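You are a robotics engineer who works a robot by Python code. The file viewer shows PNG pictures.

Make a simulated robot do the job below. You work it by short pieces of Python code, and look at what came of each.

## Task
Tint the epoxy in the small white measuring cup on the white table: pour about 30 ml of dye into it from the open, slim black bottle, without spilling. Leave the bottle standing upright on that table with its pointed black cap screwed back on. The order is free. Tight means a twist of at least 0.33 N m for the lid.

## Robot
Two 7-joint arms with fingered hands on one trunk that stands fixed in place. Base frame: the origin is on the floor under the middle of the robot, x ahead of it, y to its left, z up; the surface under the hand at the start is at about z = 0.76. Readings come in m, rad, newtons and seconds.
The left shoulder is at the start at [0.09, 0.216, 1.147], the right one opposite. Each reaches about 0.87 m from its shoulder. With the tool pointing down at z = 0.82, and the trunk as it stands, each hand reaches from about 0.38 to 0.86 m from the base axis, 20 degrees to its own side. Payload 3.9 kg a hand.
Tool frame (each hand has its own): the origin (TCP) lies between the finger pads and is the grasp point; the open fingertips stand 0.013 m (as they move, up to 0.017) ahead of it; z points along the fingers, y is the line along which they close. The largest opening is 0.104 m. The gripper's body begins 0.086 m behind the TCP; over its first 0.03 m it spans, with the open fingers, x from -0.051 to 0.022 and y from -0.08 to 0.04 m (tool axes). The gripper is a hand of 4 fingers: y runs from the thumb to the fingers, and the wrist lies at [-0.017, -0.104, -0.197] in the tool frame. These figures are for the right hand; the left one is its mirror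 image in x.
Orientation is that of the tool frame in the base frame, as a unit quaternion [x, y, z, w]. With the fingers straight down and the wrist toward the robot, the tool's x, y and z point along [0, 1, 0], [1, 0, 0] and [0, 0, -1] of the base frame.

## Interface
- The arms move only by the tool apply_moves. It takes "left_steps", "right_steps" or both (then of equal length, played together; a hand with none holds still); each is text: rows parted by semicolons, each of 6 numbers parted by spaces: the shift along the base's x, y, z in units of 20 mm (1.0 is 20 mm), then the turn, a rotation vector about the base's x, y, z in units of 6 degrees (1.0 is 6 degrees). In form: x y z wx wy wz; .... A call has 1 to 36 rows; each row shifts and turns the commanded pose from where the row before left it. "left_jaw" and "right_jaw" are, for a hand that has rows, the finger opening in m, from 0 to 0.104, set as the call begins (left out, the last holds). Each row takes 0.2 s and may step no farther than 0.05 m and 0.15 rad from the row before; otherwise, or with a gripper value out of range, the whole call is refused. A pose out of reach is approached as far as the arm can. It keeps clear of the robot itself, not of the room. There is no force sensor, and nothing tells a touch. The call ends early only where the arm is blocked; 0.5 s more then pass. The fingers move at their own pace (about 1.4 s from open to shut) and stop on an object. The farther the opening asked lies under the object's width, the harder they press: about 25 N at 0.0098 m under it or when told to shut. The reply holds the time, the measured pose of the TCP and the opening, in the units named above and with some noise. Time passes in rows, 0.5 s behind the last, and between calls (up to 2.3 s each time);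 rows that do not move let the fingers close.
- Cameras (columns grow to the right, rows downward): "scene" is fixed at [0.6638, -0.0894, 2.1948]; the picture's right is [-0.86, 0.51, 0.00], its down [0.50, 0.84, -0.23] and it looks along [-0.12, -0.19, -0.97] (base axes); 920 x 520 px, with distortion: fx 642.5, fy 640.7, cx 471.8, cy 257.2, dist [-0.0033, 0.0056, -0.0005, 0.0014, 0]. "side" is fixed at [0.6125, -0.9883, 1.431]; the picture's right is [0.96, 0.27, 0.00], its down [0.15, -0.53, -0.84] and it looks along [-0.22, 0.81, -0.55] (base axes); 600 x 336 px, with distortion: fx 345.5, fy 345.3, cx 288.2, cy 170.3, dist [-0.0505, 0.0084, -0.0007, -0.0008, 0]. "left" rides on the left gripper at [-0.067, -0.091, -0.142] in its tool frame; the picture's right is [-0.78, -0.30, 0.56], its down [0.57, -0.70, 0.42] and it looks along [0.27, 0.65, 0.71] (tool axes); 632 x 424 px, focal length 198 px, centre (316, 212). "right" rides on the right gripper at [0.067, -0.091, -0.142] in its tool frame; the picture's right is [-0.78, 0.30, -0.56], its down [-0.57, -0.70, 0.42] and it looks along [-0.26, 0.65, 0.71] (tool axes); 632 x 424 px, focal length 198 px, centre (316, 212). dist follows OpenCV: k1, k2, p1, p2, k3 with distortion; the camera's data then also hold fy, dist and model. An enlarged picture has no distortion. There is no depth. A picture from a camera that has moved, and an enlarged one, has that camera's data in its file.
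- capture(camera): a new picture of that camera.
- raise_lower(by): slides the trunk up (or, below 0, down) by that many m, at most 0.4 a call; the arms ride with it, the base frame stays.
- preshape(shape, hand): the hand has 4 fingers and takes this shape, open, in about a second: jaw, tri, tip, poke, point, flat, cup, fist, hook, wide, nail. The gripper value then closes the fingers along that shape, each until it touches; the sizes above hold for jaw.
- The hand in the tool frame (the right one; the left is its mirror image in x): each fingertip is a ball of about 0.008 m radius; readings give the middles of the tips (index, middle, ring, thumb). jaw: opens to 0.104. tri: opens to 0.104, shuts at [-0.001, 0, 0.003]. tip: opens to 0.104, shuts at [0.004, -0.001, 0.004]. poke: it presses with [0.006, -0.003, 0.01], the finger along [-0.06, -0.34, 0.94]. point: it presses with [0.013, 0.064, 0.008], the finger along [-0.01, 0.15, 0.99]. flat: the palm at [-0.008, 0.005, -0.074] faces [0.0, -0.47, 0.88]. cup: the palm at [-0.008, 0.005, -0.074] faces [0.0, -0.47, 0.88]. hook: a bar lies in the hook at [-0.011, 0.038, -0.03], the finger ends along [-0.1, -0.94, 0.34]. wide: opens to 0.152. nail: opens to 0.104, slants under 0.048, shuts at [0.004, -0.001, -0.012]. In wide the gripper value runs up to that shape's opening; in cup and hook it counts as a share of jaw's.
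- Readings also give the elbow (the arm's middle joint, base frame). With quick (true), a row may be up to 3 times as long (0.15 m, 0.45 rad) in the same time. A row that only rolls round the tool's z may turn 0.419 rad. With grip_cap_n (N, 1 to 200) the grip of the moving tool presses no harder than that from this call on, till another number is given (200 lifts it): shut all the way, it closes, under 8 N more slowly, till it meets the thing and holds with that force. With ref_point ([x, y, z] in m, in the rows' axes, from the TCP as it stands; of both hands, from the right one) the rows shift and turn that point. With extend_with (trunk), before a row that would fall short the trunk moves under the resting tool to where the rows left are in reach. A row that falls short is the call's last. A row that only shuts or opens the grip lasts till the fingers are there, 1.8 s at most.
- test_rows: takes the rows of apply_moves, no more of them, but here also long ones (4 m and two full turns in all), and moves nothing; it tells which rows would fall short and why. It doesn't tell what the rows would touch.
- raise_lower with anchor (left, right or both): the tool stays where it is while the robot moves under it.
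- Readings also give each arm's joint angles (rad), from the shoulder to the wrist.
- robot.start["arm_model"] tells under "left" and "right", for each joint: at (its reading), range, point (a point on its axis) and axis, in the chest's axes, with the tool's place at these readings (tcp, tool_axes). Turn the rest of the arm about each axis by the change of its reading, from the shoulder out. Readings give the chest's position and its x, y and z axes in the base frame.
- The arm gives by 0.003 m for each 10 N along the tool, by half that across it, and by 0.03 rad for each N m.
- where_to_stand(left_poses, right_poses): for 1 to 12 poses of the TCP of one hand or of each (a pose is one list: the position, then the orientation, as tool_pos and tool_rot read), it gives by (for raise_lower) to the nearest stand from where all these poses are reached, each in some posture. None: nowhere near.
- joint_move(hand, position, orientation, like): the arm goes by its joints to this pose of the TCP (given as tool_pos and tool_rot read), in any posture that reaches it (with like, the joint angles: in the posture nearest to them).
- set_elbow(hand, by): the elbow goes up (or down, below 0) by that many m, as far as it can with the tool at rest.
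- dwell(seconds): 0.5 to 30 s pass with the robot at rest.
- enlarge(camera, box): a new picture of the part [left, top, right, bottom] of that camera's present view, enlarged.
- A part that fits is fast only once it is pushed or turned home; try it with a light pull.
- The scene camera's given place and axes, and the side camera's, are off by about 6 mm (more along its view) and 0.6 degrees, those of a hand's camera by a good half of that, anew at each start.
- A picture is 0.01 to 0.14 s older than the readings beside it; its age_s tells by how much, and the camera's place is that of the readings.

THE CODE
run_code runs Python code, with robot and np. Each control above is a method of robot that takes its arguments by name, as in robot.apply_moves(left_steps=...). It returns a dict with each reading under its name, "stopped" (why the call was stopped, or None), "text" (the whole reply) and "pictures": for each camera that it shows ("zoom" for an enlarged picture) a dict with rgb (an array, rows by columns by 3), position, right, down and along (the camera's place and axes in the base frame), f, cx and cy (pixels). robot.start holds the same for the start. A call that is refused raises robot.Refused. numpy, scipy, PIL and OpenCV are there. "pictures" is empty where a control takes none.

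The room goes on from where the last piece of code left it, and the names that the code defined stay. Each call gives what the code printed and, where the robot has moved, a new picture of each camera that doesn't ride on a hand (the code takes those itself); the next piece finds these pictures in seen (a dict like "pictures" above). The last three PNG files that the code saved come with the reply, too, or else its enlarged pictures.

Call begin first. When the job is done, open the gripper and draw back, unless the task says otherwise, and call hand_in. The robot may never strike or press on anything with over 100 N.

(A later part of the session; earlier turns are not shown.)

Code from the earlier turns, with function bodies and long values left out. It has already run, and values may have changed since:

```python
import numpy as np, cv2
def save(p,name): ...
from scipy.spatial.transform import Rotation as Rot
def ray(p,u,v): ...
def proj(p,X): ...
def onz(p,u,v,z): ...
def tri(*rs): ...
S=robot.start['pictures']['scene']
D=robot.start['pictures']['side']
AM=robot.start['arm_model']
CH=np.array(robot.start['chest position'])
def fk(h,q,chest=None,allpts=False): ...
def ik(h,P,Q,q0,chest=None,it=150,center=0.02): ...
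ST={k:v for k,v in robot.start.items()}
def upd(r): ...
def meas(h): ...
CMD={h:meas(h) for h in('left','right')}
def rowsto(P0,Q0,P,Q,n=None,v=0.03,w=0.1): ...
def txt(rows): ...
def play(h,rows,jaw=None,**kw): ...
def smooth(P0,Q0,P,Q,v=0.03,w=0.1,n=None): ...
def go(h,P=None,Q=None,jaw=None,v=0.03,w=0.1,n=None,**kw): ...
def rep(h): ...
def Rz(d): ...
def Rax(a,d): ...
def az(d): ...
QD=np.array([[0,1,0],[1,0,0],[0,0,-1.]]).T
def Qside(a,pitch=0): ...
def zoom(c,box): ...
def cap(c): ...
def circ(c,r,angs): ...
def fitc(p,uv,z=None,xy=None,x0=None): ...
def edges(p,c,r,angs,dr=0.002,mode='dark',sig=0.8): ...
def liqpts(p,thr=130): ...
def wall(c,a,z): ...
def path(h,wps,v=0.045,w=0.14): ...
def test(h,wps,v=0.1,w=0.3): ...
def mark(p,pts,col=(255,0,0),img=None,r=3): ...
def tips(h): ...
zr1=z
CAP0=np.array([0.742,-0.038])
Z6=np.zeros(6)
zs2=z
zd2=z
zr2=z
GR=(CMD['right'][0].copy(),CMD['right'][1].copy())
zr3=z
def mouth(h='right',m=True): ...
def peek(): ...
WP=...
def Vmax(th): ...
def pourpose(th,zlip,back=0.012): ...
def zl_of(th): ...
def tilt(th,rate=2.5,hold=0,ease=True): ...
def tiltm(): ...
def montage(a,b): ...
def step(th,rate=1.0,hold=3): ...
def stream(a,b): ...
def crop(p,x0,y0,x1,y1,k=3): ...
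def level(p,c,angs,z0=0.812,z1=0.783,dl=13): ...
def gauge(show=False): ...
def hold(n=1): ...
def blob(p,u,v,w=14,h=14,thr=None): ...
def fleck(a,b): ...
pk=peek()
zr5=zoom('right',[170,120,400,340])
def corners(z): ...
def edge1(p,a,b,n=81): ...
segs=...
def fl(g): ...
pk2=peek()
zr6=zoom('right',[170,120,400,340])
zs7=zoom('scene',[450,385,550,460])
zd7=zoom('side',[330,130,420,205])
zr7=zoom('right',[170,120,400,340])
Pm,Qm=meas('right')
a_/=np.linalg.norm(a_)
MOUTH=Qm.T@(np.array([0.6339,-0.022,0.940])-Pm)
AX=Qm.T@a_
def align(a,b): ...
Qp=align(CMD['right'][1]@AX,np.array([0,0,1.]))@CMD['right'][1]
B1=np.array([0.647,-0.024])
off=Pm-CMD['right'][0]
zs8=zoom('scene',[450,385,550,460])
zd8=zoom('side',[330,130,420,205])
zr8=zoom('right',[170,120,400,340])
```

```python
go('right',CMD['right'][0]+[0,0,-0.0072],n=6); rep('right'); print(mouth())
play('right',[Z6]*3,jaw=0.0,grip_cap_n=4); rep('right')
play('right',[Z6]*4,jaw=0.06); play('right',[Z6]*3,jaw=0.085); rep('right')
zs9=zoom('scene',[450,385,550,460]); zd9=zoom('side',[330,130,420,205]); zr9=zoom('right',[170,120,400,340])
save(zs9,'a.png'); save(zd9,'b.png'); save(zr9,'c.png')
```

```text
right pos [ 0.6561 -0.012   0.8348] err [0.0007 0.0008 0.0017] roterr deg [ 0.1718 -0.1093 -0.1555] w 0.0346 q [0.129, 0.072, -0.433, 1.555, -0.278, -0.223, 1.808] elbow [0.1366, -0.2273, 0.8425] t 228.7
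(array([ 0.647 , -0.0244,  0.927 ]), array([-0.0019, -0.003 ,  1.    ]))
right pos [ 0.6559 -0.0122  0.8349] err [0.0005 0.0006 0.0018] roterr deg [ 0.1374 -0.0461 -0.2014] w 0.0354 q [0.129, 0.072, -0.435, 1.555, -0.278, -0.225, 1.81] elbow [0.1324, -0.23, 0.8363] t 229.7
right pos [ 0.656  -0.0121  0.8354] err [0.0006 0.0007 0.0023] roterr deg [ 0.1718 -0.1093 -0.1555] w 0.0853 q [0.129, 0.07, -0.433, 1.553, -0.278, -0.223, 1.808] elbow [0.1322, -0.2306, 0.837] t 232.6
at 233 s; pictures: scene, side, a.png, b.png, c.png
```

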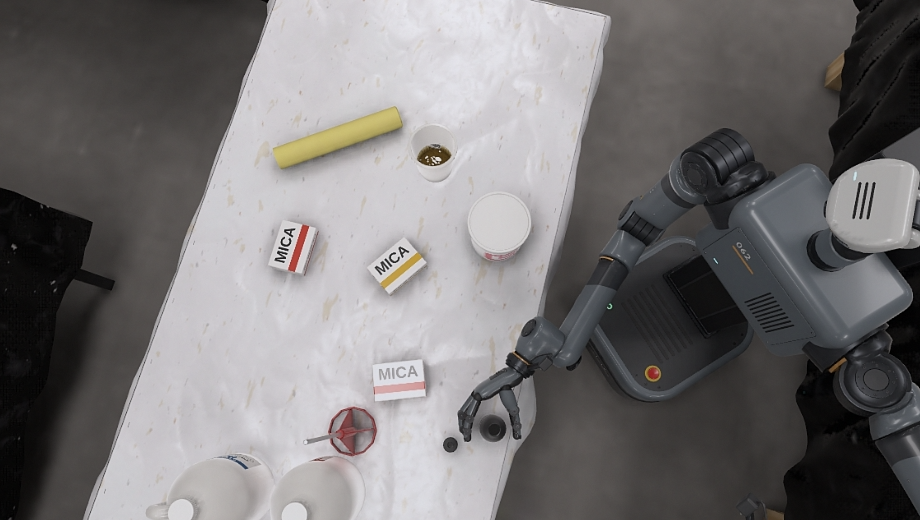

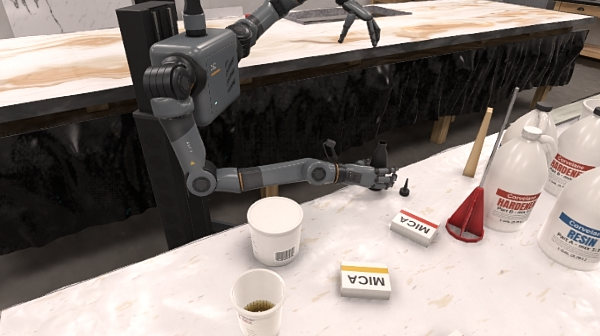

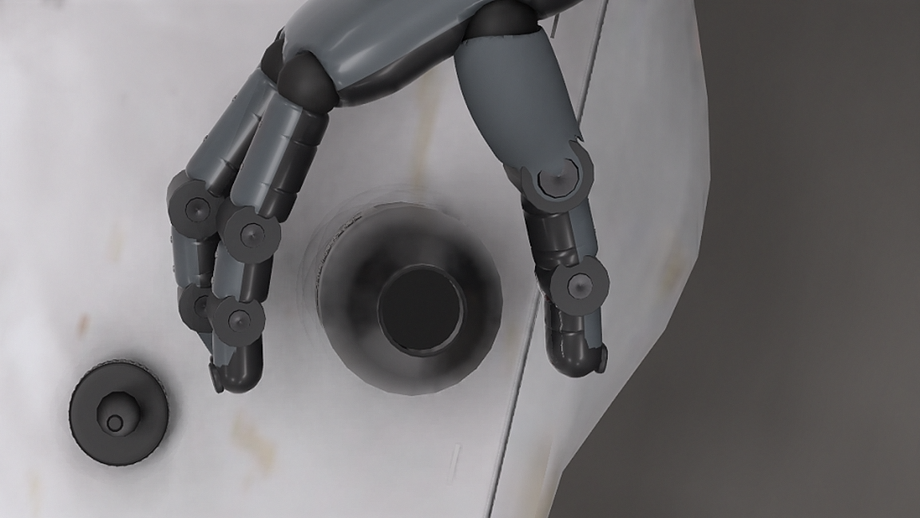

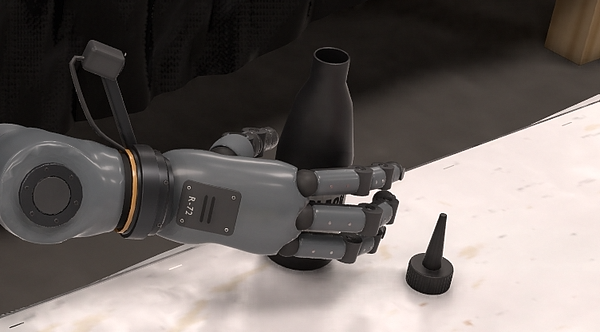

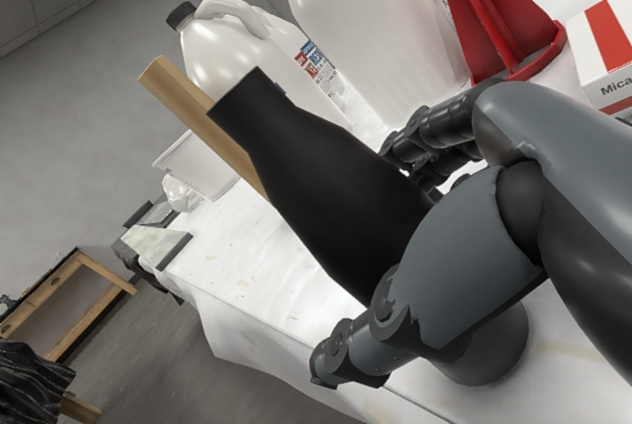

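```python
B1=np.array([0.6487,-0.0242])
print(ST['chest position'])
def QL(psi): return Rz(psi)@QD
ql=np.array(ST['left_joint angles'])
for dz in (0,-0.1):
  ch=CH+[0,0,dz]
  for name,P,psis in (('cap',np.r_[CAP0,0.774],(-30,-45,-60,-75,-90)),('bottle',np.r_[B1,0.924],(60,45,30,0,-30,-60,-90,-105,-120))):
    qq=ql
    for psi in psis:
        qq,e,m=ik('left',P,QL(psi),ql,ch); _,_,pts,_=fk('left',qq,ch,True); print(dz,name,psi,qq.round(2),round(e,4),round(m,2),'elbow',pts[3].round(2),'cam',(P+QL(psi)@[-0.067,-0.091,-0.142]).round(3))
print(onz(zs9,607,0,0.76),onz(zs9,490,517,0.76),onz(S,548,260,0.76))
```

```text
[-0.0009, -0.0007, 1.1229]
0 cap -30 [ 1.31  0.2  -1.3   0.34 -1.52  0.67 -2.98] 0.1287 0.02 elbow [0.37 0.18 1.06] cam [ 0.63  -0.051  0.916]
0 cap -45 [ 1.49  0.07 -2.55  0.15  0.93  1.05 -2.98] 0.7305 0.02 elbow [0.37 0.15 1.07] cam [ 0.63  -0.021  0.916]
0 cap -60 [ 1.45  0.21 -2.55  0.07  1.49  1.99 -2.98] 1.013 0.02 elbow [0.37 0.19 1.07] cam [0.638 0.007 0.916]
0 cap -75 [ 1.41  0.18 -2.55  0.08  1.5   1.99 -2.93] 1.0196 0.02 elbow [0.37 0.19 1.06] cam [0.654 0.033 0.916]
0 cap -90 [ 1.37  0.14 -2.55  0.07  1.53  1.99 -2.96] 1.0189 0.02 elbow [0.36 0.18 1.04] cam [0.675 0.053 0.916]
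0 bottle 60 [ 1.84  0.23 -1.79  0.77 -1.62  1.58 -1.25] 0.0 0.42 elbow [0.37 0.15 1.2 ] cam [ 0.661 -0.137  1.066]
0 bottle 45 [ 1.85  0.36 -1.77  0.97 -1.7   1.45 -1.37] 0.0 0.56 elbow [0.37 0.18 1.22] cam [ 0.632 -0.136  1.066]
0 bottle 30 [ 1.84  0.47 -1.73  1.13 -1.77  1.32 -1.53] 0.0 0.69 elbow [0.37 0.21 1.22] cam [ 0.603 -0.128  1.066]
0 bottle 0 [ 1.75  0.65 -1.64  1.31 -1.83  1.03 -1.98] 0.0 0.92 elbow [0.37 0.27 1.21] cam [ 0.558 -0.091  1.066]
0 bottle -30 [ 1.59  0.76 -1.5   1.3  -1.63  0.82 -2.72] 0.0001 0.29 elbow [0.36 0.31 1.18] cam [ 0.536 -0.037  1.066]
0 bottle -60 [ 1.26  0.61 -0.99  1.07 -1.55  1.06 -2.98] 0.2125 0.02 elbow [0.36 0.3  1.09] cam [0.545 0.021 1.066]
0 bottle -90 [ 1.49  0.21 -1.1   0.15 -1.11  1.38 -2.98] 0.5442 0.02 elbow [0.38 0.17 1.12] cam [0.582 0.067 1.066]
0 bottle -105 [ 1.67  0.2  -2.55  0.36  1.47  1.99 -2.98] 0.9199 0.02 elbow [0.38 0.17 1.13] cam [0.608 0.081 1.066]
0 bottle -120 [ 1.53  0.09 -2.55  0.1   1.48  1.99 -2.89] 0.9183 0.02 elbow [0.37 0.15 1.08] cam [0.636 0.088 1.066]
-0.1 cap -30 [ 1.45  0.38 -1.34  0.62 -1.55  0.8  -2.98] 0.0618 0.02 elbow [0.38 0.22 1.01] cam [ 0.63  -0.051  0.916]
-0.1 cap -45 [ 1.4   0.25 -1.07  0.35 -1.49  0.9  -2.98] 0.2512 0.02 elbow [0.38 0.19 0.99] cam [ 0.63  -0.021  0.916]
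-0.1 cap -60 [ 1.59  0.22 -2.55  0.07  1.47  1.99 -2.98] 0.9498 0.02 elbow [0.38 0.18 1.01] cam [0.638 0.007 0.916]
-0.1 cap -75 [ 1.66  0.3  -2.55  0.37  1.45  1.99 -2.98] 0.9728 0.02 elbow [0.38 0.2  1.04] cam [0.654 0.033 0.916]
-0.1 cap -90 [ 1.51  0.17 -2.55  0.08  1.5   1.99 -2.91] 0.9594 0.02 elbow [0.37 0.18 0.98] cam [0.675 0.053 0.916]
-0.1 bottle 60 [ 2.01  0.28 -1.8   0.73 -1.51  1.68 -1.36] 0.0001 0.33 elbow [0.35 0.15 1.15] cam [ 0.661 -0.137  1.066]
-0.1 bottle 45 [ 2.01  0.41 -1.76  0.94 -1.58  1.54 -1.49] 0.0 0.46 elbow [0.35 0.18 1.16] cam [ 0.632 -0.136  1.066]
-0.1 bottle 30 [ 1.98  0.53 -1.69  1.1  -1.66  1.41 -1.65] 0.0 0.59 elbow [0.35 0.22 1.17] cam [ 0.603 -0.128  1.066]
-0.1 bottle 0 [ 1.87  0.71 -1.57  1.28 -1.69  1.16 -2.11] 0.0 0.85 elbow [0.35 0.28 1.15] cam [ 0.558 -0.091  1.066]
-0.1 bottle -30 [ 1.67  0.79 -1.36  1.27 -1.56  1.01 -2.79] 0.0001 0.21 elbow [0.36 0.31 1.11] cam [ 0.536 -0.037  1.066]
-0.1 bottle -60 [ 1.4   0.62 -0.9   1.04 -1.54  1.23 -2.98] 0.1976 0.02 elbow [0.37 0.29 1.03] cam [0.545 0.021 1.066]
-0.1 bottle -90 [ 1.64  0.25 -1.14  0.14 -1.06  1.5  -2.98] 0.5128 0.02 elbow [0.38 0.17 1.06] cam [0.582 0.067 1.066]
-0.1 bottle -105 [ 1.77  0.14 -2.55  0.14  1.32  1.99 -2.91] 0.8226 0.02 elbow [0.37 0.15 1.06] cam [0.608 0.081 1.066]
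-0.1 bottle -120 [ 1.69  0.11 -2.55  0.13  1.43  1.99 -2.89] 0.8534 0.02 elbow [0.37 0.15 1.03] cam [0.636 0.088 1.066]
[ 0.5479 -0.0718  0.76  ] [0.6624 0.0434 0.76  ] [ 0.3465 -0.2797  0.76  ]
at 233 s; pictures: none, as the robot has not moved
```

```python
rng=np.random.default_rng(0); rg=np.array(AM['left']['range'])
sols=[]
Pb=np.r_[B1,0.924]
for k in range(40):
    q0=rng.uniform(rg[:,0],rg[:,1]); qq,e,m=ik('left',Pb,QL(-20),q0,it=80)
    if e<1e-3 and m>0.25 and not any(np.abs(qq-s).max()<0.5 for s in sols): sols.append(qq)
for s in sols:
    out=[]
    for sg in (1,-1):
        qq=s; last=-20
        for psi in np.arange(-20,-20+sg*150,sg*10):
            qq,e,m=ik('left',Pb,QL(psi),qq,it=40)
            if e>1e-3 or m<0.1: break
            last=psi
        out.append(int(last))
    print(s.round(2),fk('left',s,None,True)[2][3].round(2),out)
```

```text
[ 1.62  0.74 -1.51  1.32 -1.76  0.89 -2.44] [0.36 0.3  1.19] [80, -30]
[ 0.8  -0.02 -0.39  1.52  0.17 -1.57  0.34] [0.3  0.17 0.94] [90, -110]
[ 1.56  0.77 -1.55  1.69  1.07 -0.95  1.13] [0.36 0.32 1.17] [90, -110]
at 233 s; pictures: none, as the robot has not moved
```

```python
qs=sols[2]
for dz in (0,-0.06):
    qq=qs; ch=CH+[0,0,dz]
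    for psi in (-20,-45,-60,-75,-85,-95):
        P=np.r_[CAP0,0.774]; qq,e,m=ik('left',P,QL(psi),qq,ch); _,_,pts,_=fk('left',qq,ch,True); print(dz,psi,qq.round(2),round(e,4),round(m,2),'elbow',pts[3].round(2),'wrist',pts[5].round(2))
qh,e,m=ik('left',np.array([0.58,0.20,1.08]),QL(-20),qs); print(qh,e,m)
z=zoom('side',[440,70,600,250]); save(z,'a.png')
print('stick top',tri(ray(D,490,108),ray(zr1,115,57)),'base',tri(ray(D,469,175),ray(zr1,268,172)))
```

```text
0 -20 [ 1.19  0.24 -1.22  0.85  0.86 -0.81  0.67] 0.0 0.64 elbow [0.36 0.2  1.03] wrist [0.65 0.01 0.97]
0 -45 [ 1.23  0.17 -1.07  0.64  1.28 -0.78 -0.18] 0.0 0.57 elbow [0.36 0.18 1.04] wrist [0.68 0.05 0.97]
0 -60 [ 1.36  0.01 -1.    0.24  1.64 -0.88 -0.8 ] 0.0199 0.2 elbow [0.36 0.13 1.07] wrist [0.69 0.06 0.97]
0 -75 [ 1.35  0.02 -0.88  0.24  1.63 -1.04 -1.09] 0.0474 0.2 elbow [0.36 0.13 1.07] wrist [0.69 0.07 0.96]
0 -85 [ 1.35  0.03 -0.84  0.24  1.63 -1.14 -1.25] 0.0659 0.2 elbow [0.36 0.14 1.07] wrist [0.69 0.07 0.96]
0 -95 [ 1.35  0.03 -0.81  0.24  1.62 -1.24 -1.4 ] 0.0849 0.2 elbow [0.36 0.14 1.07] wrist [0.69 0.07 0.97]
-0.06 -20 [ 1.26  0.33 -1.21  1.    0.91 -0.92  0.7 ] 0.0 0.73 elbow [0.37 0.22 1.  ] wrist [0.65 0.01 0.97]
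-0.06 -45 [ 1.26  0.28 -1.04  0.85  1.23 -0.89 -0.06] 0.0 0.69 elbow [0.37 0.21 1.  ] wrist [0.68 0.05 0.97]
-0.06 -60 [ 1.37  0.13 -0.9   0.47  1.47 -0.98 -0.63] 0.0003 0.43 elbow [0.37 0.16 1.02] wrist [0.7  0.06 0.97]
-0.06 -75 [ 1.36  0.15 -0.88  0.48  1.58 -1.11 -0.92] 0.0309 0.44 elbow [0.37 0.17 1.02] wrist [0.7  0.07 0.96]
-0.06 -85 [ 1.35  0.15 -0.83  0.48  1.59 -1.21 -1.09] 0.0509 0.44 elbow [0.37 0.17 1.02] wrist [0.71 0.07 0.96]
-0.06 -95 [ 1.35  0.15 -0.8   0.48  1.59 -1.31 -1.24] 0.0712 0.44 elbow [0.37 0.17 1.02] wrist [0.71 0.07 0.97]
[ 1.4245  1.5128 -1.0805  2.0885  1.5229 -1.1301  0.6439] 5.2630271039684704e-08 0.4247537068290783
stick top (array([0.9607, 0.1437, 1.0055]), [0.003937446786656633, 0.003937446786656551]) base (array([0.9594, 0.1333, 0.7666]), [0.004054236198663746, 0.004054236198663706])
at 233 s; pictures: a.png
```

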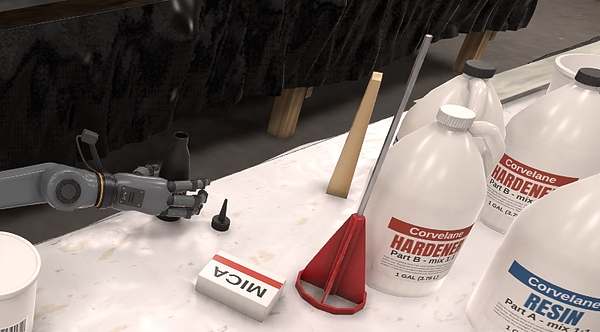

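```python
Qg=Qside(60,10); offR=np.array([0.0,0.001,0.0012])
go('right',np.r_[B1,0.834]+0.013*az(60)-offR,Qg,n=5)
play('right',[Z6]*3,jaw=0.068)
play('right',[Z6]*4,jaw=0.0,grip_cap_n=6); play('right',[Z6]*3,jaw=0.0,grip_cap_n=22); rep('right')
zr10=zoom('right',[170,120,400,340]); zs10=zoom('scene',[450,385,550,460]); save(zs10,'a.png')
B2=np.array([0.598,-0.103]); P0=CMD['right'][0].copy(); d=np.r_[B2-B1,0]
test('right',[(P0+[0,0,0.012],Qg),(P0+d+[0,0,0.012],Qg),(P0+d,Qg)])
go('right',P0+[0,0,0.012],n=4); go('right',P0+d+[0,0,0.012],v=0.018); rep('right')
zr11=zoom('right',[170,120,400,340]); save(np.hstack([zr10['rgb'][:,150:580],zr11['rgb'][:,150:580]]),'b.png')
```

```text
right pos [ 0.6557 -0.0125  0.8354] err [0.0005 0.0014 0.0026] roterr deg [-0.1116 -0.048  -0.1284] w 0.0357 q [0.127, 0.07, -0.431, 1.553, -0.244, -0.213, 1.827] elbow [0.1322, -0.2306, 0.837] t 238.4
3 every row is in reach
right pos [ 0.6043 -0.0927  0.8446] err [-0.0002  0.     -0.0002] roterr deg [-0.1116 -0.048  -0.1284] w 0.0354 q [-0.045, 0.34, -0.435, 1.831, -0.103, -0.225, 1.859] elbow [0.0848, -0.3074, 0.8435] t 241.5
at 242 s; pictures: scene, side, a.png, b.png
```

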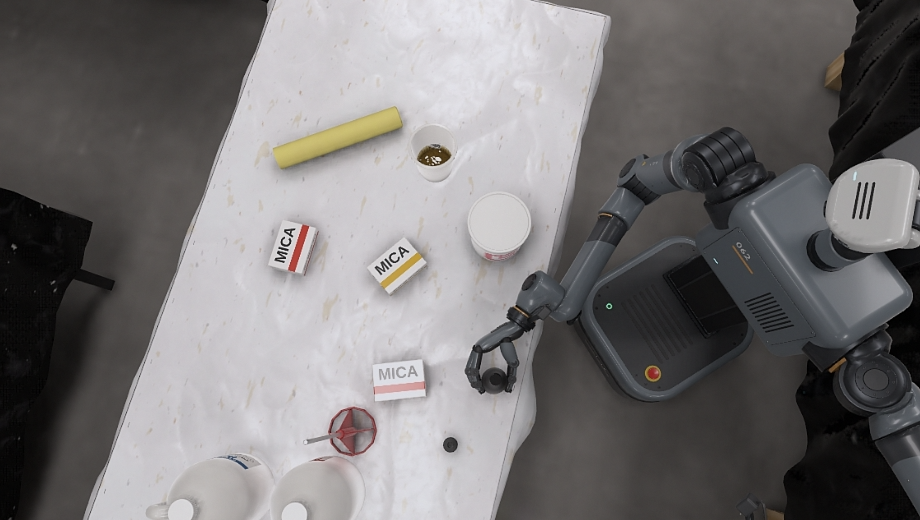

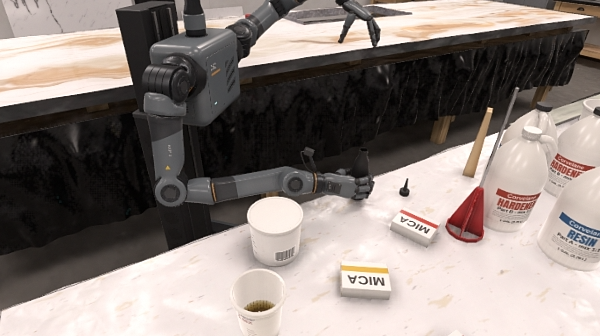

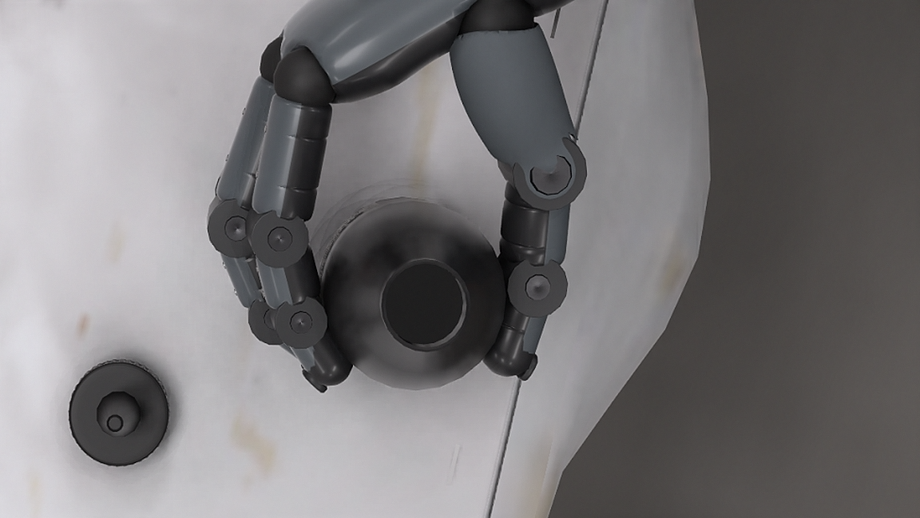

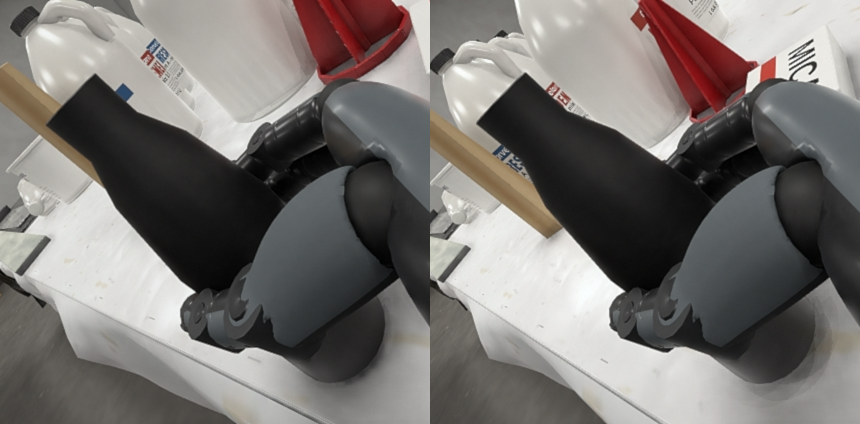

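```python
go('right',CMD['right'][0]+[0,0,-0.0102],n=6); rep('right')
play('right',[Z6]*2,jaw=0.0,grip_cap_n=4); play('right',[Z6]*4,jaw=0.068); rep('right')
Ph=np.array([0.56,0.24,1.12]); qh,e,m=ik('left',Ph,QL(-20),qh); print(qh,e,m)
r=upd(robot.joint_move(hand='left',position=Ph.tolist(),orientation=Rot.from_matrix(QL(-20)).as_quat().tolist(),like=qh.tolist()))
CMD['left']=(Ph,QL(-20)); rep('left')
r=upd(robot.preshape(shape='tri',hand='left')); print(ST['left_fingertips'],ST['left_width'],ST['chest position']); rep('right')
save(cap('left'),'a.png'); zs11=zoom('scene',[440,345,540,465]); save(zs11,'b.png')
```

```text
right pos [ 0.6054 -0.0929  0.8361] err [ 0.0009 -0.0002  0.0015] roterr deg [-0.1116 -0.048  -0.1284] w 0.0354 q [-0.049, 0.326, -0.433, 1.805, -0.105, -0.199, 1.847] elbow [0.0822, -0.3059, 0.8433] t 243.0
right pos [ 0.6042 -0.0919  0.8362] err [-0.0003  0.0008  0.0016] roterr deg [-0.1116 -0.048  -0.1284] w 0.0703 q [-0.049, 0.328, -0.433, 1.806, -0.105, -0.201, 1.848] elbow [0.0813, -0.3047, 0.8453] t 246.0
[ 1.3858  1.6255 -0.9393  2.0795  1.6648 -1.1986  0.5252] 3.342976168908695e-08 0.43379135050050044
left pos [0.5607 0.2402 1.1201] err [0.0007 0.0002 0.0001] roterr deg [-0.3192  0.0563  0.0497] w 0.1034 q [1.37, 1.621, -0.916, 2.075, 1.665, -1.206, 0.527] elbow [0.187, 0.4817, 1.2149] t 250.8
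[[-0.0128, 0.0587, 0.0026], [0.0106, 0.0603, 0.0039], [0.0305, -0.0062, -0.0502], [-0.0001, -0.0601, 0.001]] 0.1035 [0.0006, 0.0009, 1.1208]
right pos [ 0.6043 -0.0918  0.8359] err [-0.0002  0.0009  0.0013] roterr deg [-0.1754 -0.0848 -0.0524] w 0.0703 q [-0.047, 0.328, -0.433, 1.806, -0.105, -0.202, 1.848] elbow [0.0825, -0.3074, 0.8433] t 251.7
at 252 s; pictures: scene, side, a.png, b.png
```

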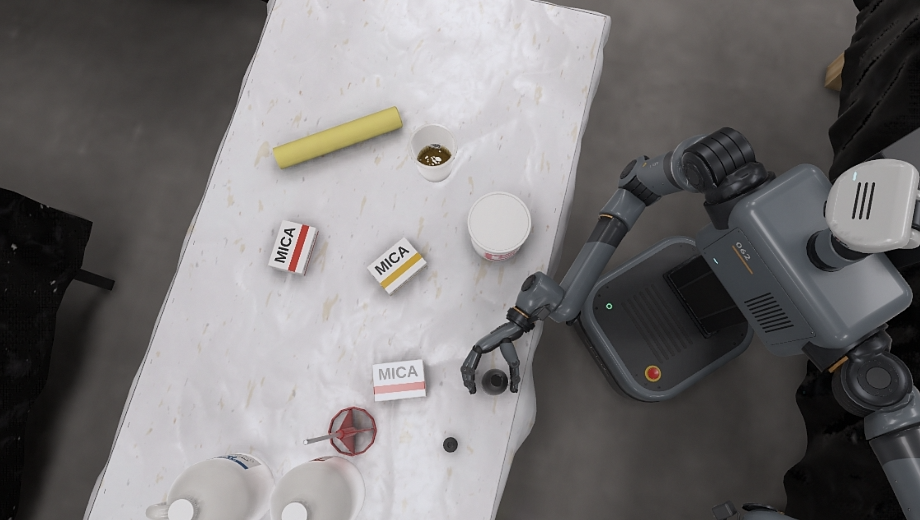

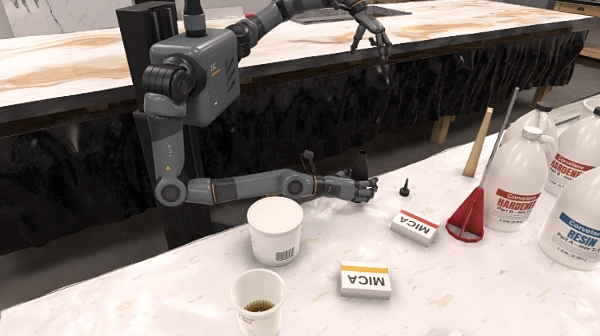

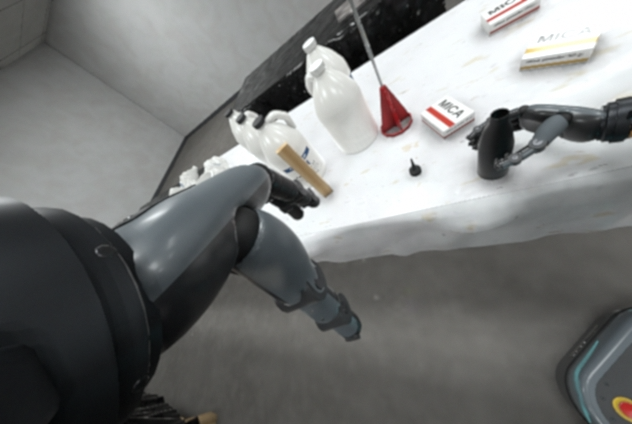

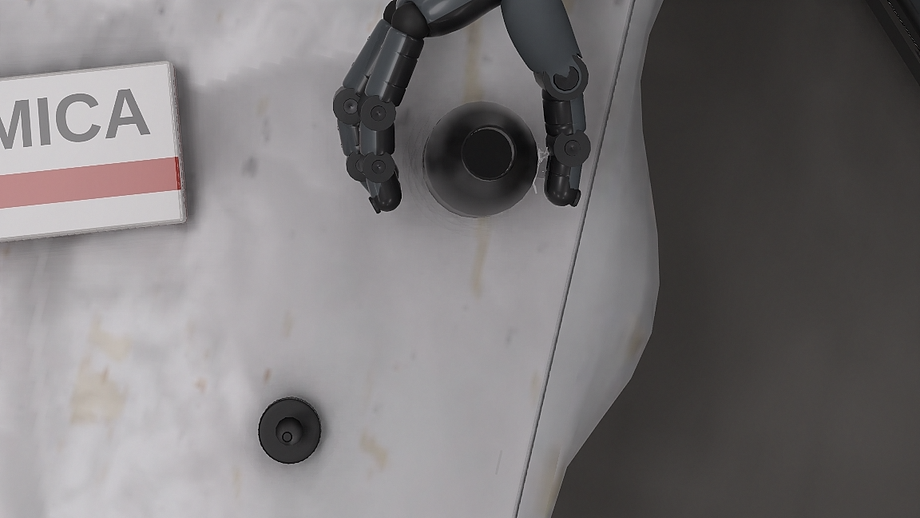

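```python
save(zoom('scene',[484,367,524,397]),'a.png')
PSI=-40
test('left',[([0.70,0.03,1.02],QL(PSI)),(np.r_[CAP0,0.87],QL(PSI)),(np.r_[CAP0,0.772],QL(PSI))])
go('left',[0.70,0.03,1.02],QL(PSI),jaw=0.056); go('left',np.r_[CAP0,0.85],QL(PSI),v=0.025); rep('left'); print(ST['left_fingertips'])
capP=[np.r_[CAP0,z] for z in (0.76,0.775,0.821)]
zl1=zoom('left',[250,160,390,350]); save(mark(zl1,tips('left')+capP),'b.png')
zd=zoom('side',[365,140,445,205]); save(mark(zd,tips('left')+capP),'c.png')
```

```text
6 every row is in reach
left pos [ 0.7419 -0.0394  0.849 ] err [-0.0001 -0.0014 -0.001 ] roterr deg [0.2076 0.0968 0.1584] w 0.0558 q [1.346, 0.37, -1.248, 0.949, 1.307, -0.824, 0.173] elbow [0.3762, 0.228, 1.0827] t 257.9
[[-0.0096, 0.0362, 0.0039], [0.0102, 0.036, 0.0037], [0.0302, -0.0074, -0.0539], [0.0002, -0.0352, 0.0028]]
at 258 s; pictures: scene, side, a.png, b.png, c.png
```

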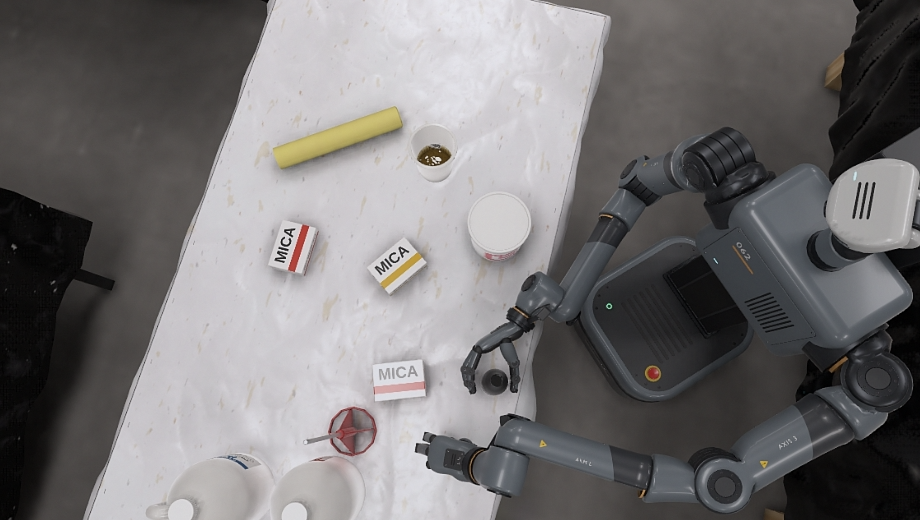

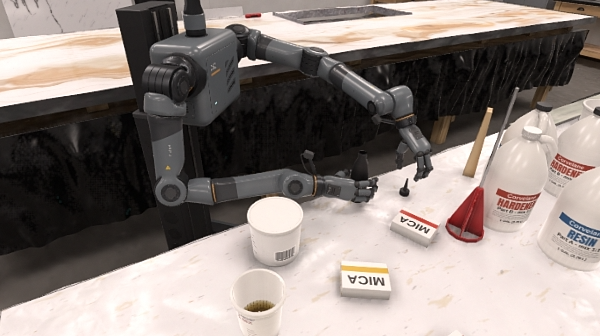

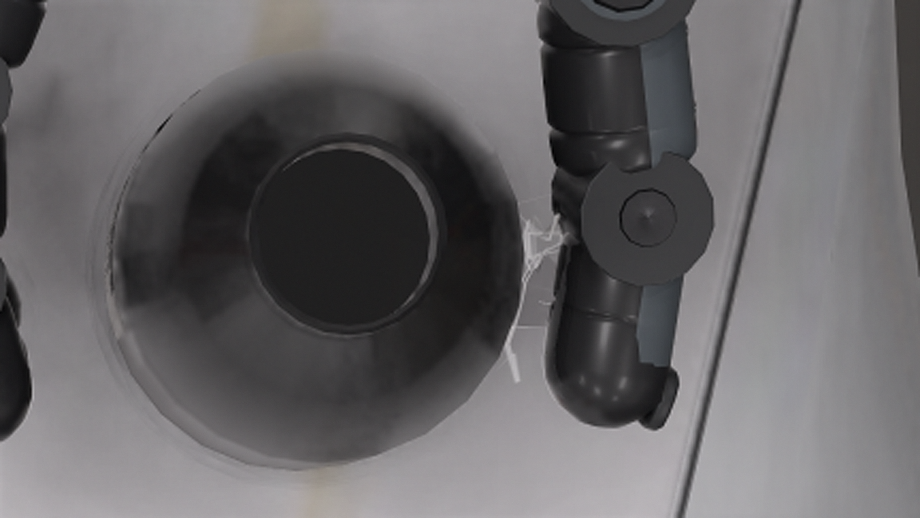

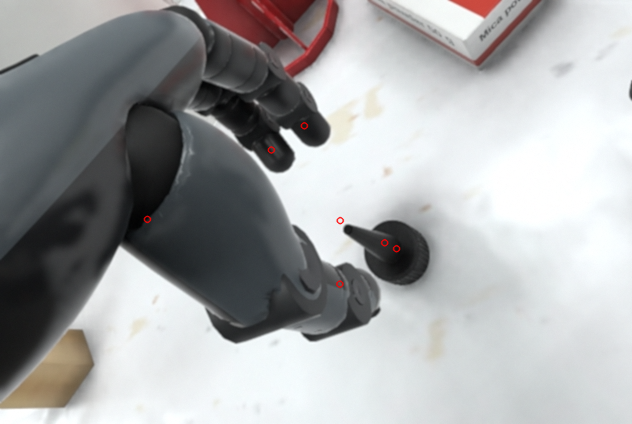

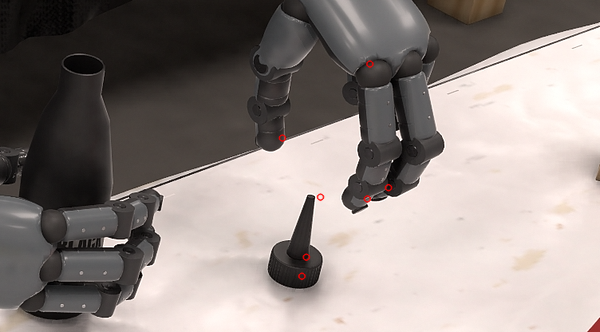

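```python
def goM(h,P,Q=None,it=2,tol=0.0007,**kw):
    # move so that the measured pose matches
    P=np.array(P,float); e=meas(h)[0]-CMD[h][0]
    go(h,P-e,Q,**kw)
    for k in range(it):
        e=P-meas(h)[0]
        if np.linalg.norm(e)<tol: break
        go(h,CMD[h][0]+e*0.8,n=1)
goM('left',np.r_[CAP0,0.795],v=0.015); rep('left')
goM('left',np.r_[CAP0,0.7755],v=0.008,it=1); rep('left')
zl2=zoom('left',[270,170,390,350]); save(mark(zl2,tips('left')),'a.png')
zd=zoom('side',[380,165,430,205]); save(zd,'b.png')
p=cap('right'); u,v=proj(p,np.r_[CAP0,0.78]); print(u,v); save(p,'c.png')
```

```text
left pos [ 0.742  -0.037   0.7956] err [-0.0008  0.0002  0.0006] roterr deg [0.3115 0.1452 0.1584] w 0.0558 q [1.283, 0.286, -1.26, 0.824, 1.295, -0.745, 0.108] elbow [0.3671, 0.2106, 1.0538] t 260.1
left pos [ 0.7426 -0.038   0.7747] err [-0.0005 -0.0006 -0.0006] roterr deg [0.2077 0.0969 0.3107] w 0.0558 q [1.267, 0.236, -1.258, 0.74, 1.307, -0.714, 0.059] elbow [0.3636, 0.1962, 1.0488] t 261.5
307.709412478971 238.39911601588045
at 262 s; pictures: scene, side, a.png, b.png, c.png
```

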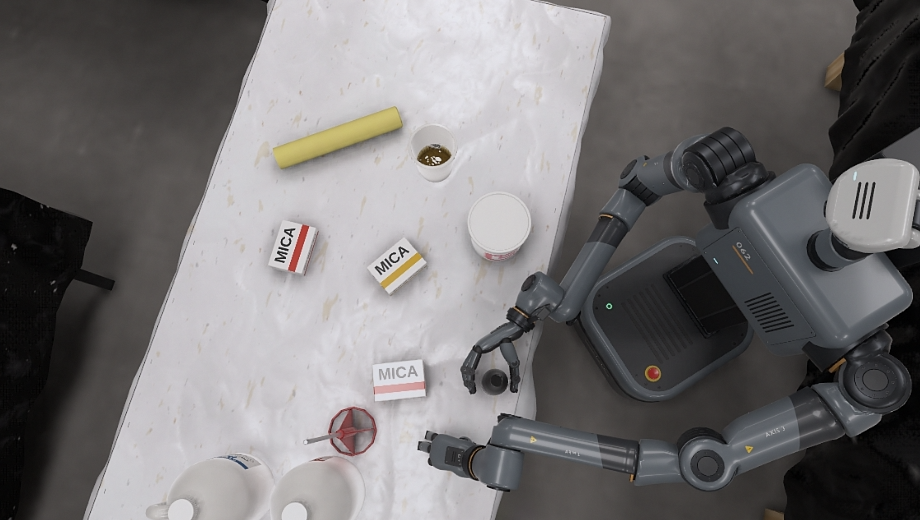

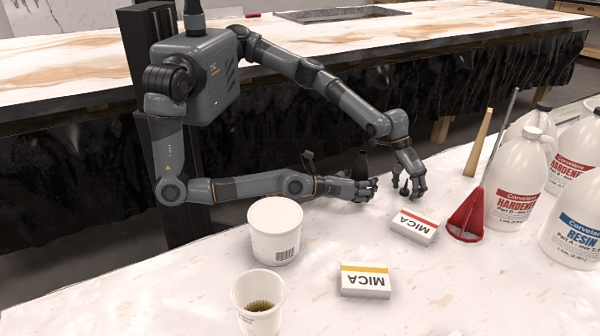

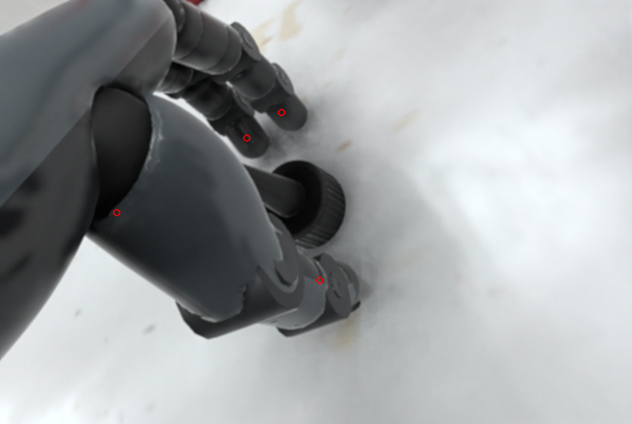

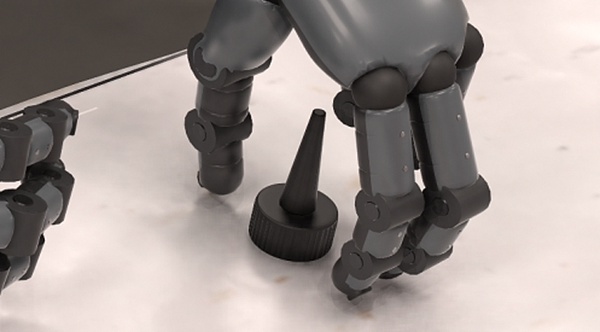

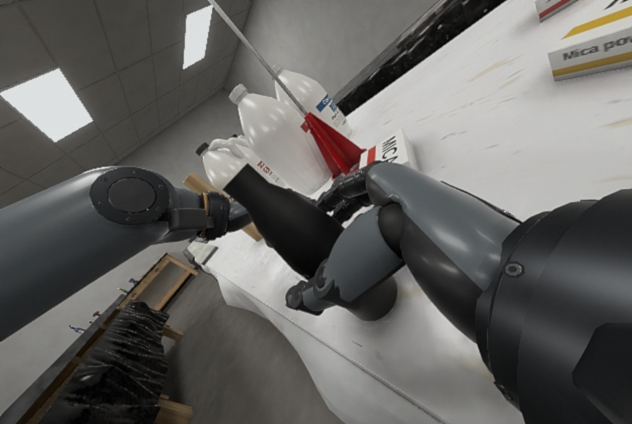

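```python
zd12=zd
play('left',[Z6]*4,jaw=0.0,grip_cap_n=5); rep('left'); print(ST['left_fingertips'])
play('left',[Z6]*2,jaw=0.0,grip_cap_n=12); rep('left'); print(ST['left_fingertips'])
zl3=zoom('left',[290,190,370,290]); zd3=zoom('side',[380,160,430,205]); LG=meas('left')
go('left',CMD['left'][0]+[0,0,0.025],v=0.008); rep('left')
zl4=zoom('left',[290,190,370,290]); zd4=zoom('side',[380,160,430,205])
save(np.hstack([zl3['rgb'][:,100:530],zl4['rgb'][:,100:530]]),'a.png'); save(np.hstack([zd3['rgb'][:,100:530],zd4['rgb'][:,100:530]]),'b.png')
```

```text
left pos [ 0.7426 -0.0381  0.775 ] err [-0.0005 -0.0007 -0.0003] roterr deg [0.2077 0.0969 0.3107] w 0.0217 q [1.267, 0.236, -1.258, 0.742, 1.307, -0.714, 0.059] elbow [0.3636, 0.1962, 1.0488] t 263.7
[[-0.0085, 0.0185, 0.0036], [0.0105, 0.0205, 0.0044], [0.0299, -0.0069, -0.0607], [-0.0006, -0.0213, 0.0026]]
left pos [ 0.7426 -0.0381  0.7749] err [-0.0005 -0.0007 -0.0004] roterr deg [0.2077 0.0969 0.3107] w 0.0225 q [1.267, 0.236, -1.258, 0.742, 1.307, -0.714, 0.059] elbow [0.3636, 0.1962, 1.0488] t 264.4
[[-0.008, 0.0182, 0.0037], [0.0112, 0.0191, 0.0033], [0.0299, -0.0042, -0.0637], [0.0003, -0.0217, 0.0032]]
left pos [ 0.7423 -0.0384  0.8001] err [-0.0008 -0.001  -0.0002] roterr deg [0.2077 0.0969 0.3107] w 0.0216 q [1.302, 0.297, -1.285, 0.834, 1.321, -0.742, 0.119] elbow [0.3718, 0.2126, 1.0592] t 265.8
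at 266 s; pictures: scene, side, a.png, b.png
```

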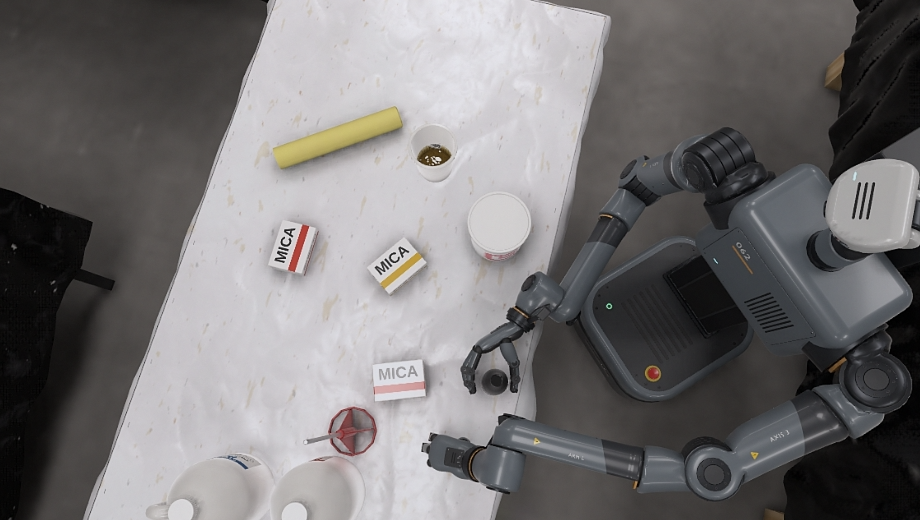

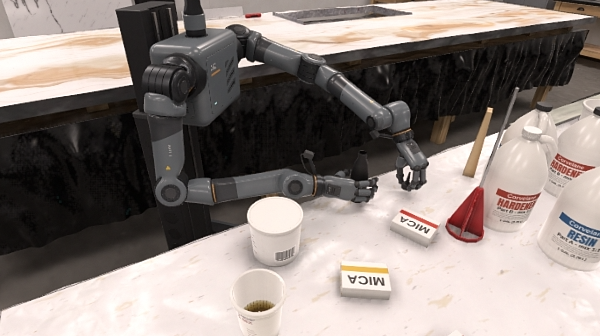

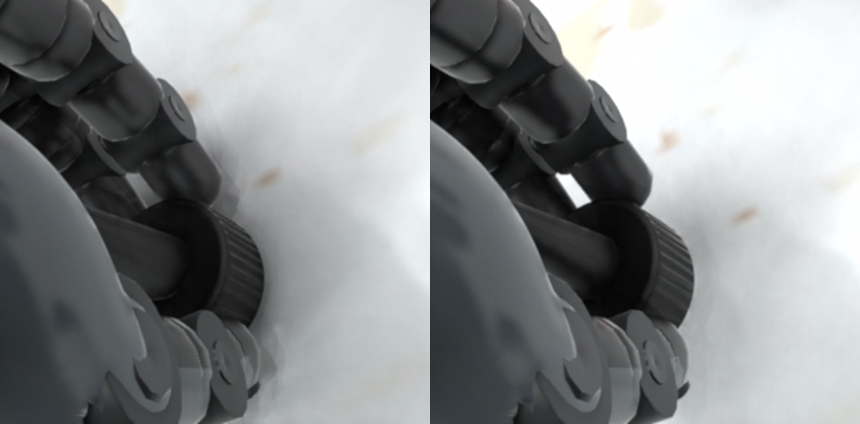

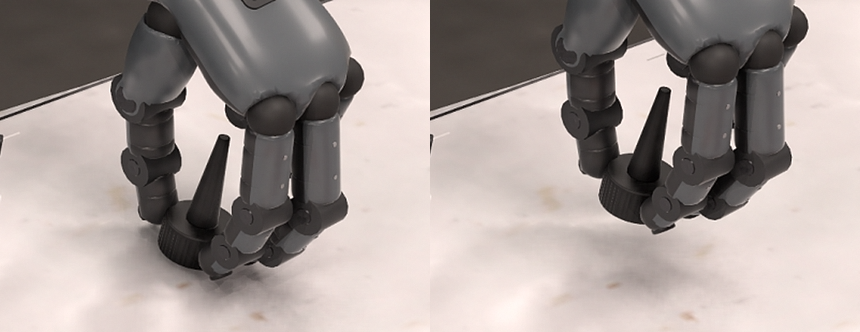

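```python
go('left',[0.72,-0.02,0.99],QL(-30),v=0.02)
play('right',[Z6]*4,jaw=0.0,grip_cap_n=6); play('right',[Z6]*3,jaw=0.0,grip_cap_n=25); rep('right')
zs13=zoom('scene',[470,360,530,405]); zd13=zoom('side',[340,135,390,175]); zr13=zoom('right',[200,120,300,220])
save(zs13,'a.png'); save(zd13,'b.png'); save(zr13,'c.png')
print(zs13['f'],zd13['f'],zr13['f'])
```

```text
right pos [ 0.6044 -0.0917  0.836 ] err [-0.0001  0.001   0.0014] roterr deg [-0.1754 -0.0848 -0.0524] w 0.0337 q [-0.047, 0.328, -0.433, 1.808, -0.105, -0.204, 1.848] elbow [0.0858, -0.3067, 0.8451] t 272.3
7349.8 2849.3 841.7
at 272 s; pictures: scene, side, a.png, b.png, c.png
```

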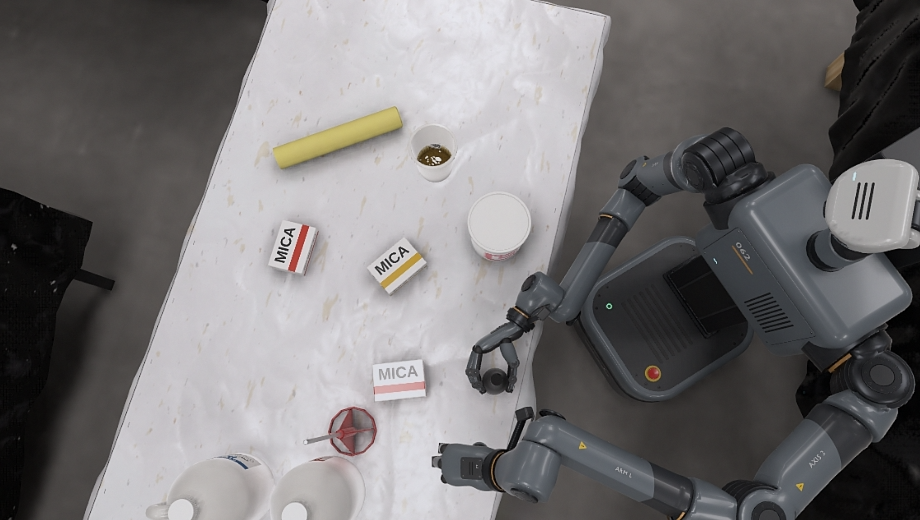

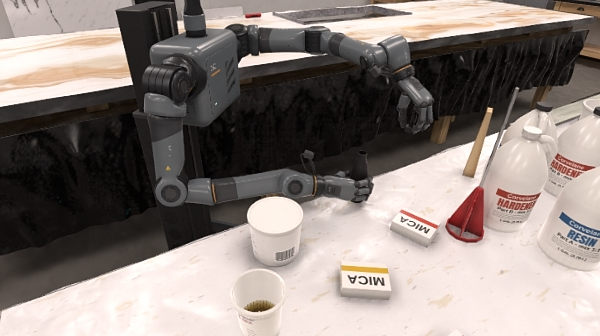

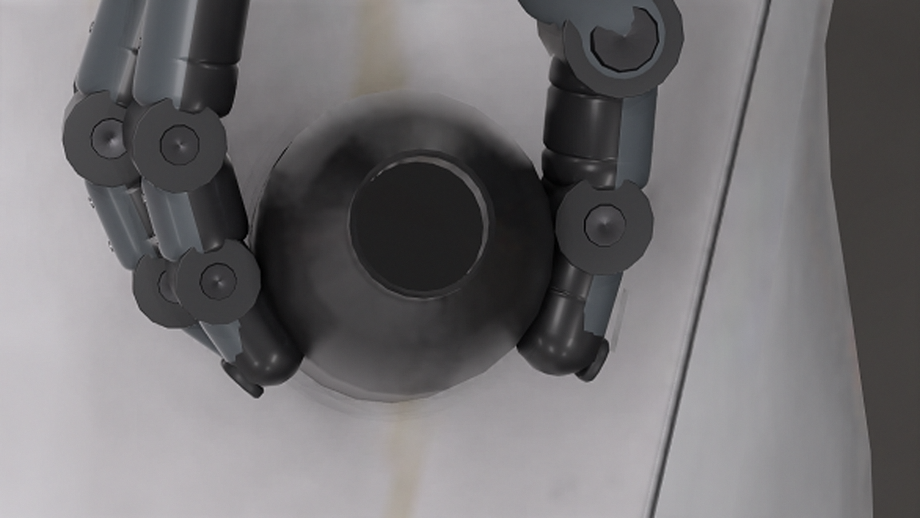

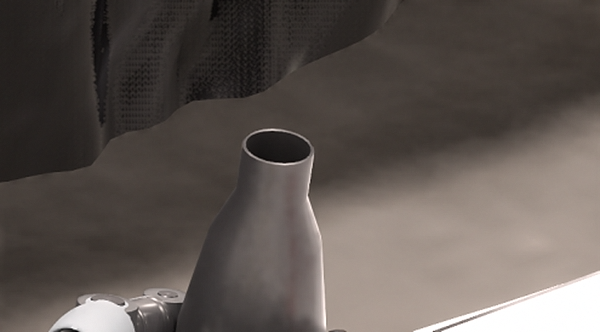

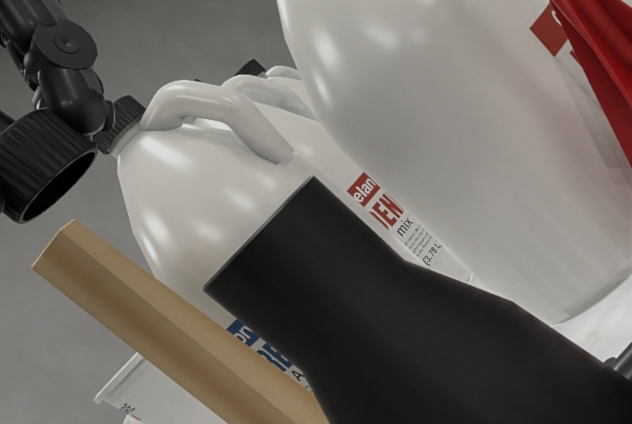

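```python
M,e=tri(ray(zs13,421.5+26,224+17),ray(zd13,278.5+13,147),ray(zr13,260,233)); print(M,e)
PSI=10
test('left',[(np.r_[M[:2],0.99],QL(PSI)),(np.r_[M[:2],0.93],QL(PSI)),(np.r_[M[:2],0.93],QL(-45)),(np.r_[M[:2],0.93],QL(-100))])
go('left',np.r_[M[:2],0.99],QL(PSI),v=0.025); goM('left',np.r_[M[:2],0.953],v=0.012); rep('left')
def looks():
    zd=zoom('side',[342,125,386,165]); zr=zoom('right',[195,125,285,205]); zl=zoom('left',[300,200,390,290])
    save(cv2.resize(np.clip(zd['rgb']*1.5,0,255).astype(np.uint8),None,fx=1.5,fy=1.5,interpolation=cv2.INTER_CUBIC),'a.png'); save(np.clip(zr['rgb']*1.6,0,255).astype(np.uint8),'b.png'); save(np.clip(zl['rgb']*1.6,0,255).astype(np.uint8),'c.png'); return zd,zr,zl
zd14,zr14,zl14=looks(); print(zd14['f'],zr14['f'],zl14['f'])
```

```text
[ 0.5946 -0.1024  0.9278] [0.00038384303544684254, 0.0001917512444273167, 0.00037120653863386425]
12 every row is in reach
left pos [ 0.5956 -0.1028  0.9517] err [-0.     -0.0001 -0.0014] roterr deg [-0.1614 -0.0141 -0.1834] w 0.0206 q [1.525, 0.442, -1.34, 1.634, 0.922, -1.56, 1.686] elbow [0.3818, 0.2312, 1.1384] t 277.4
2849.3 1052.1 935.2
at 277 s; pictures: scene, side, a.png, b.png, c.png
```

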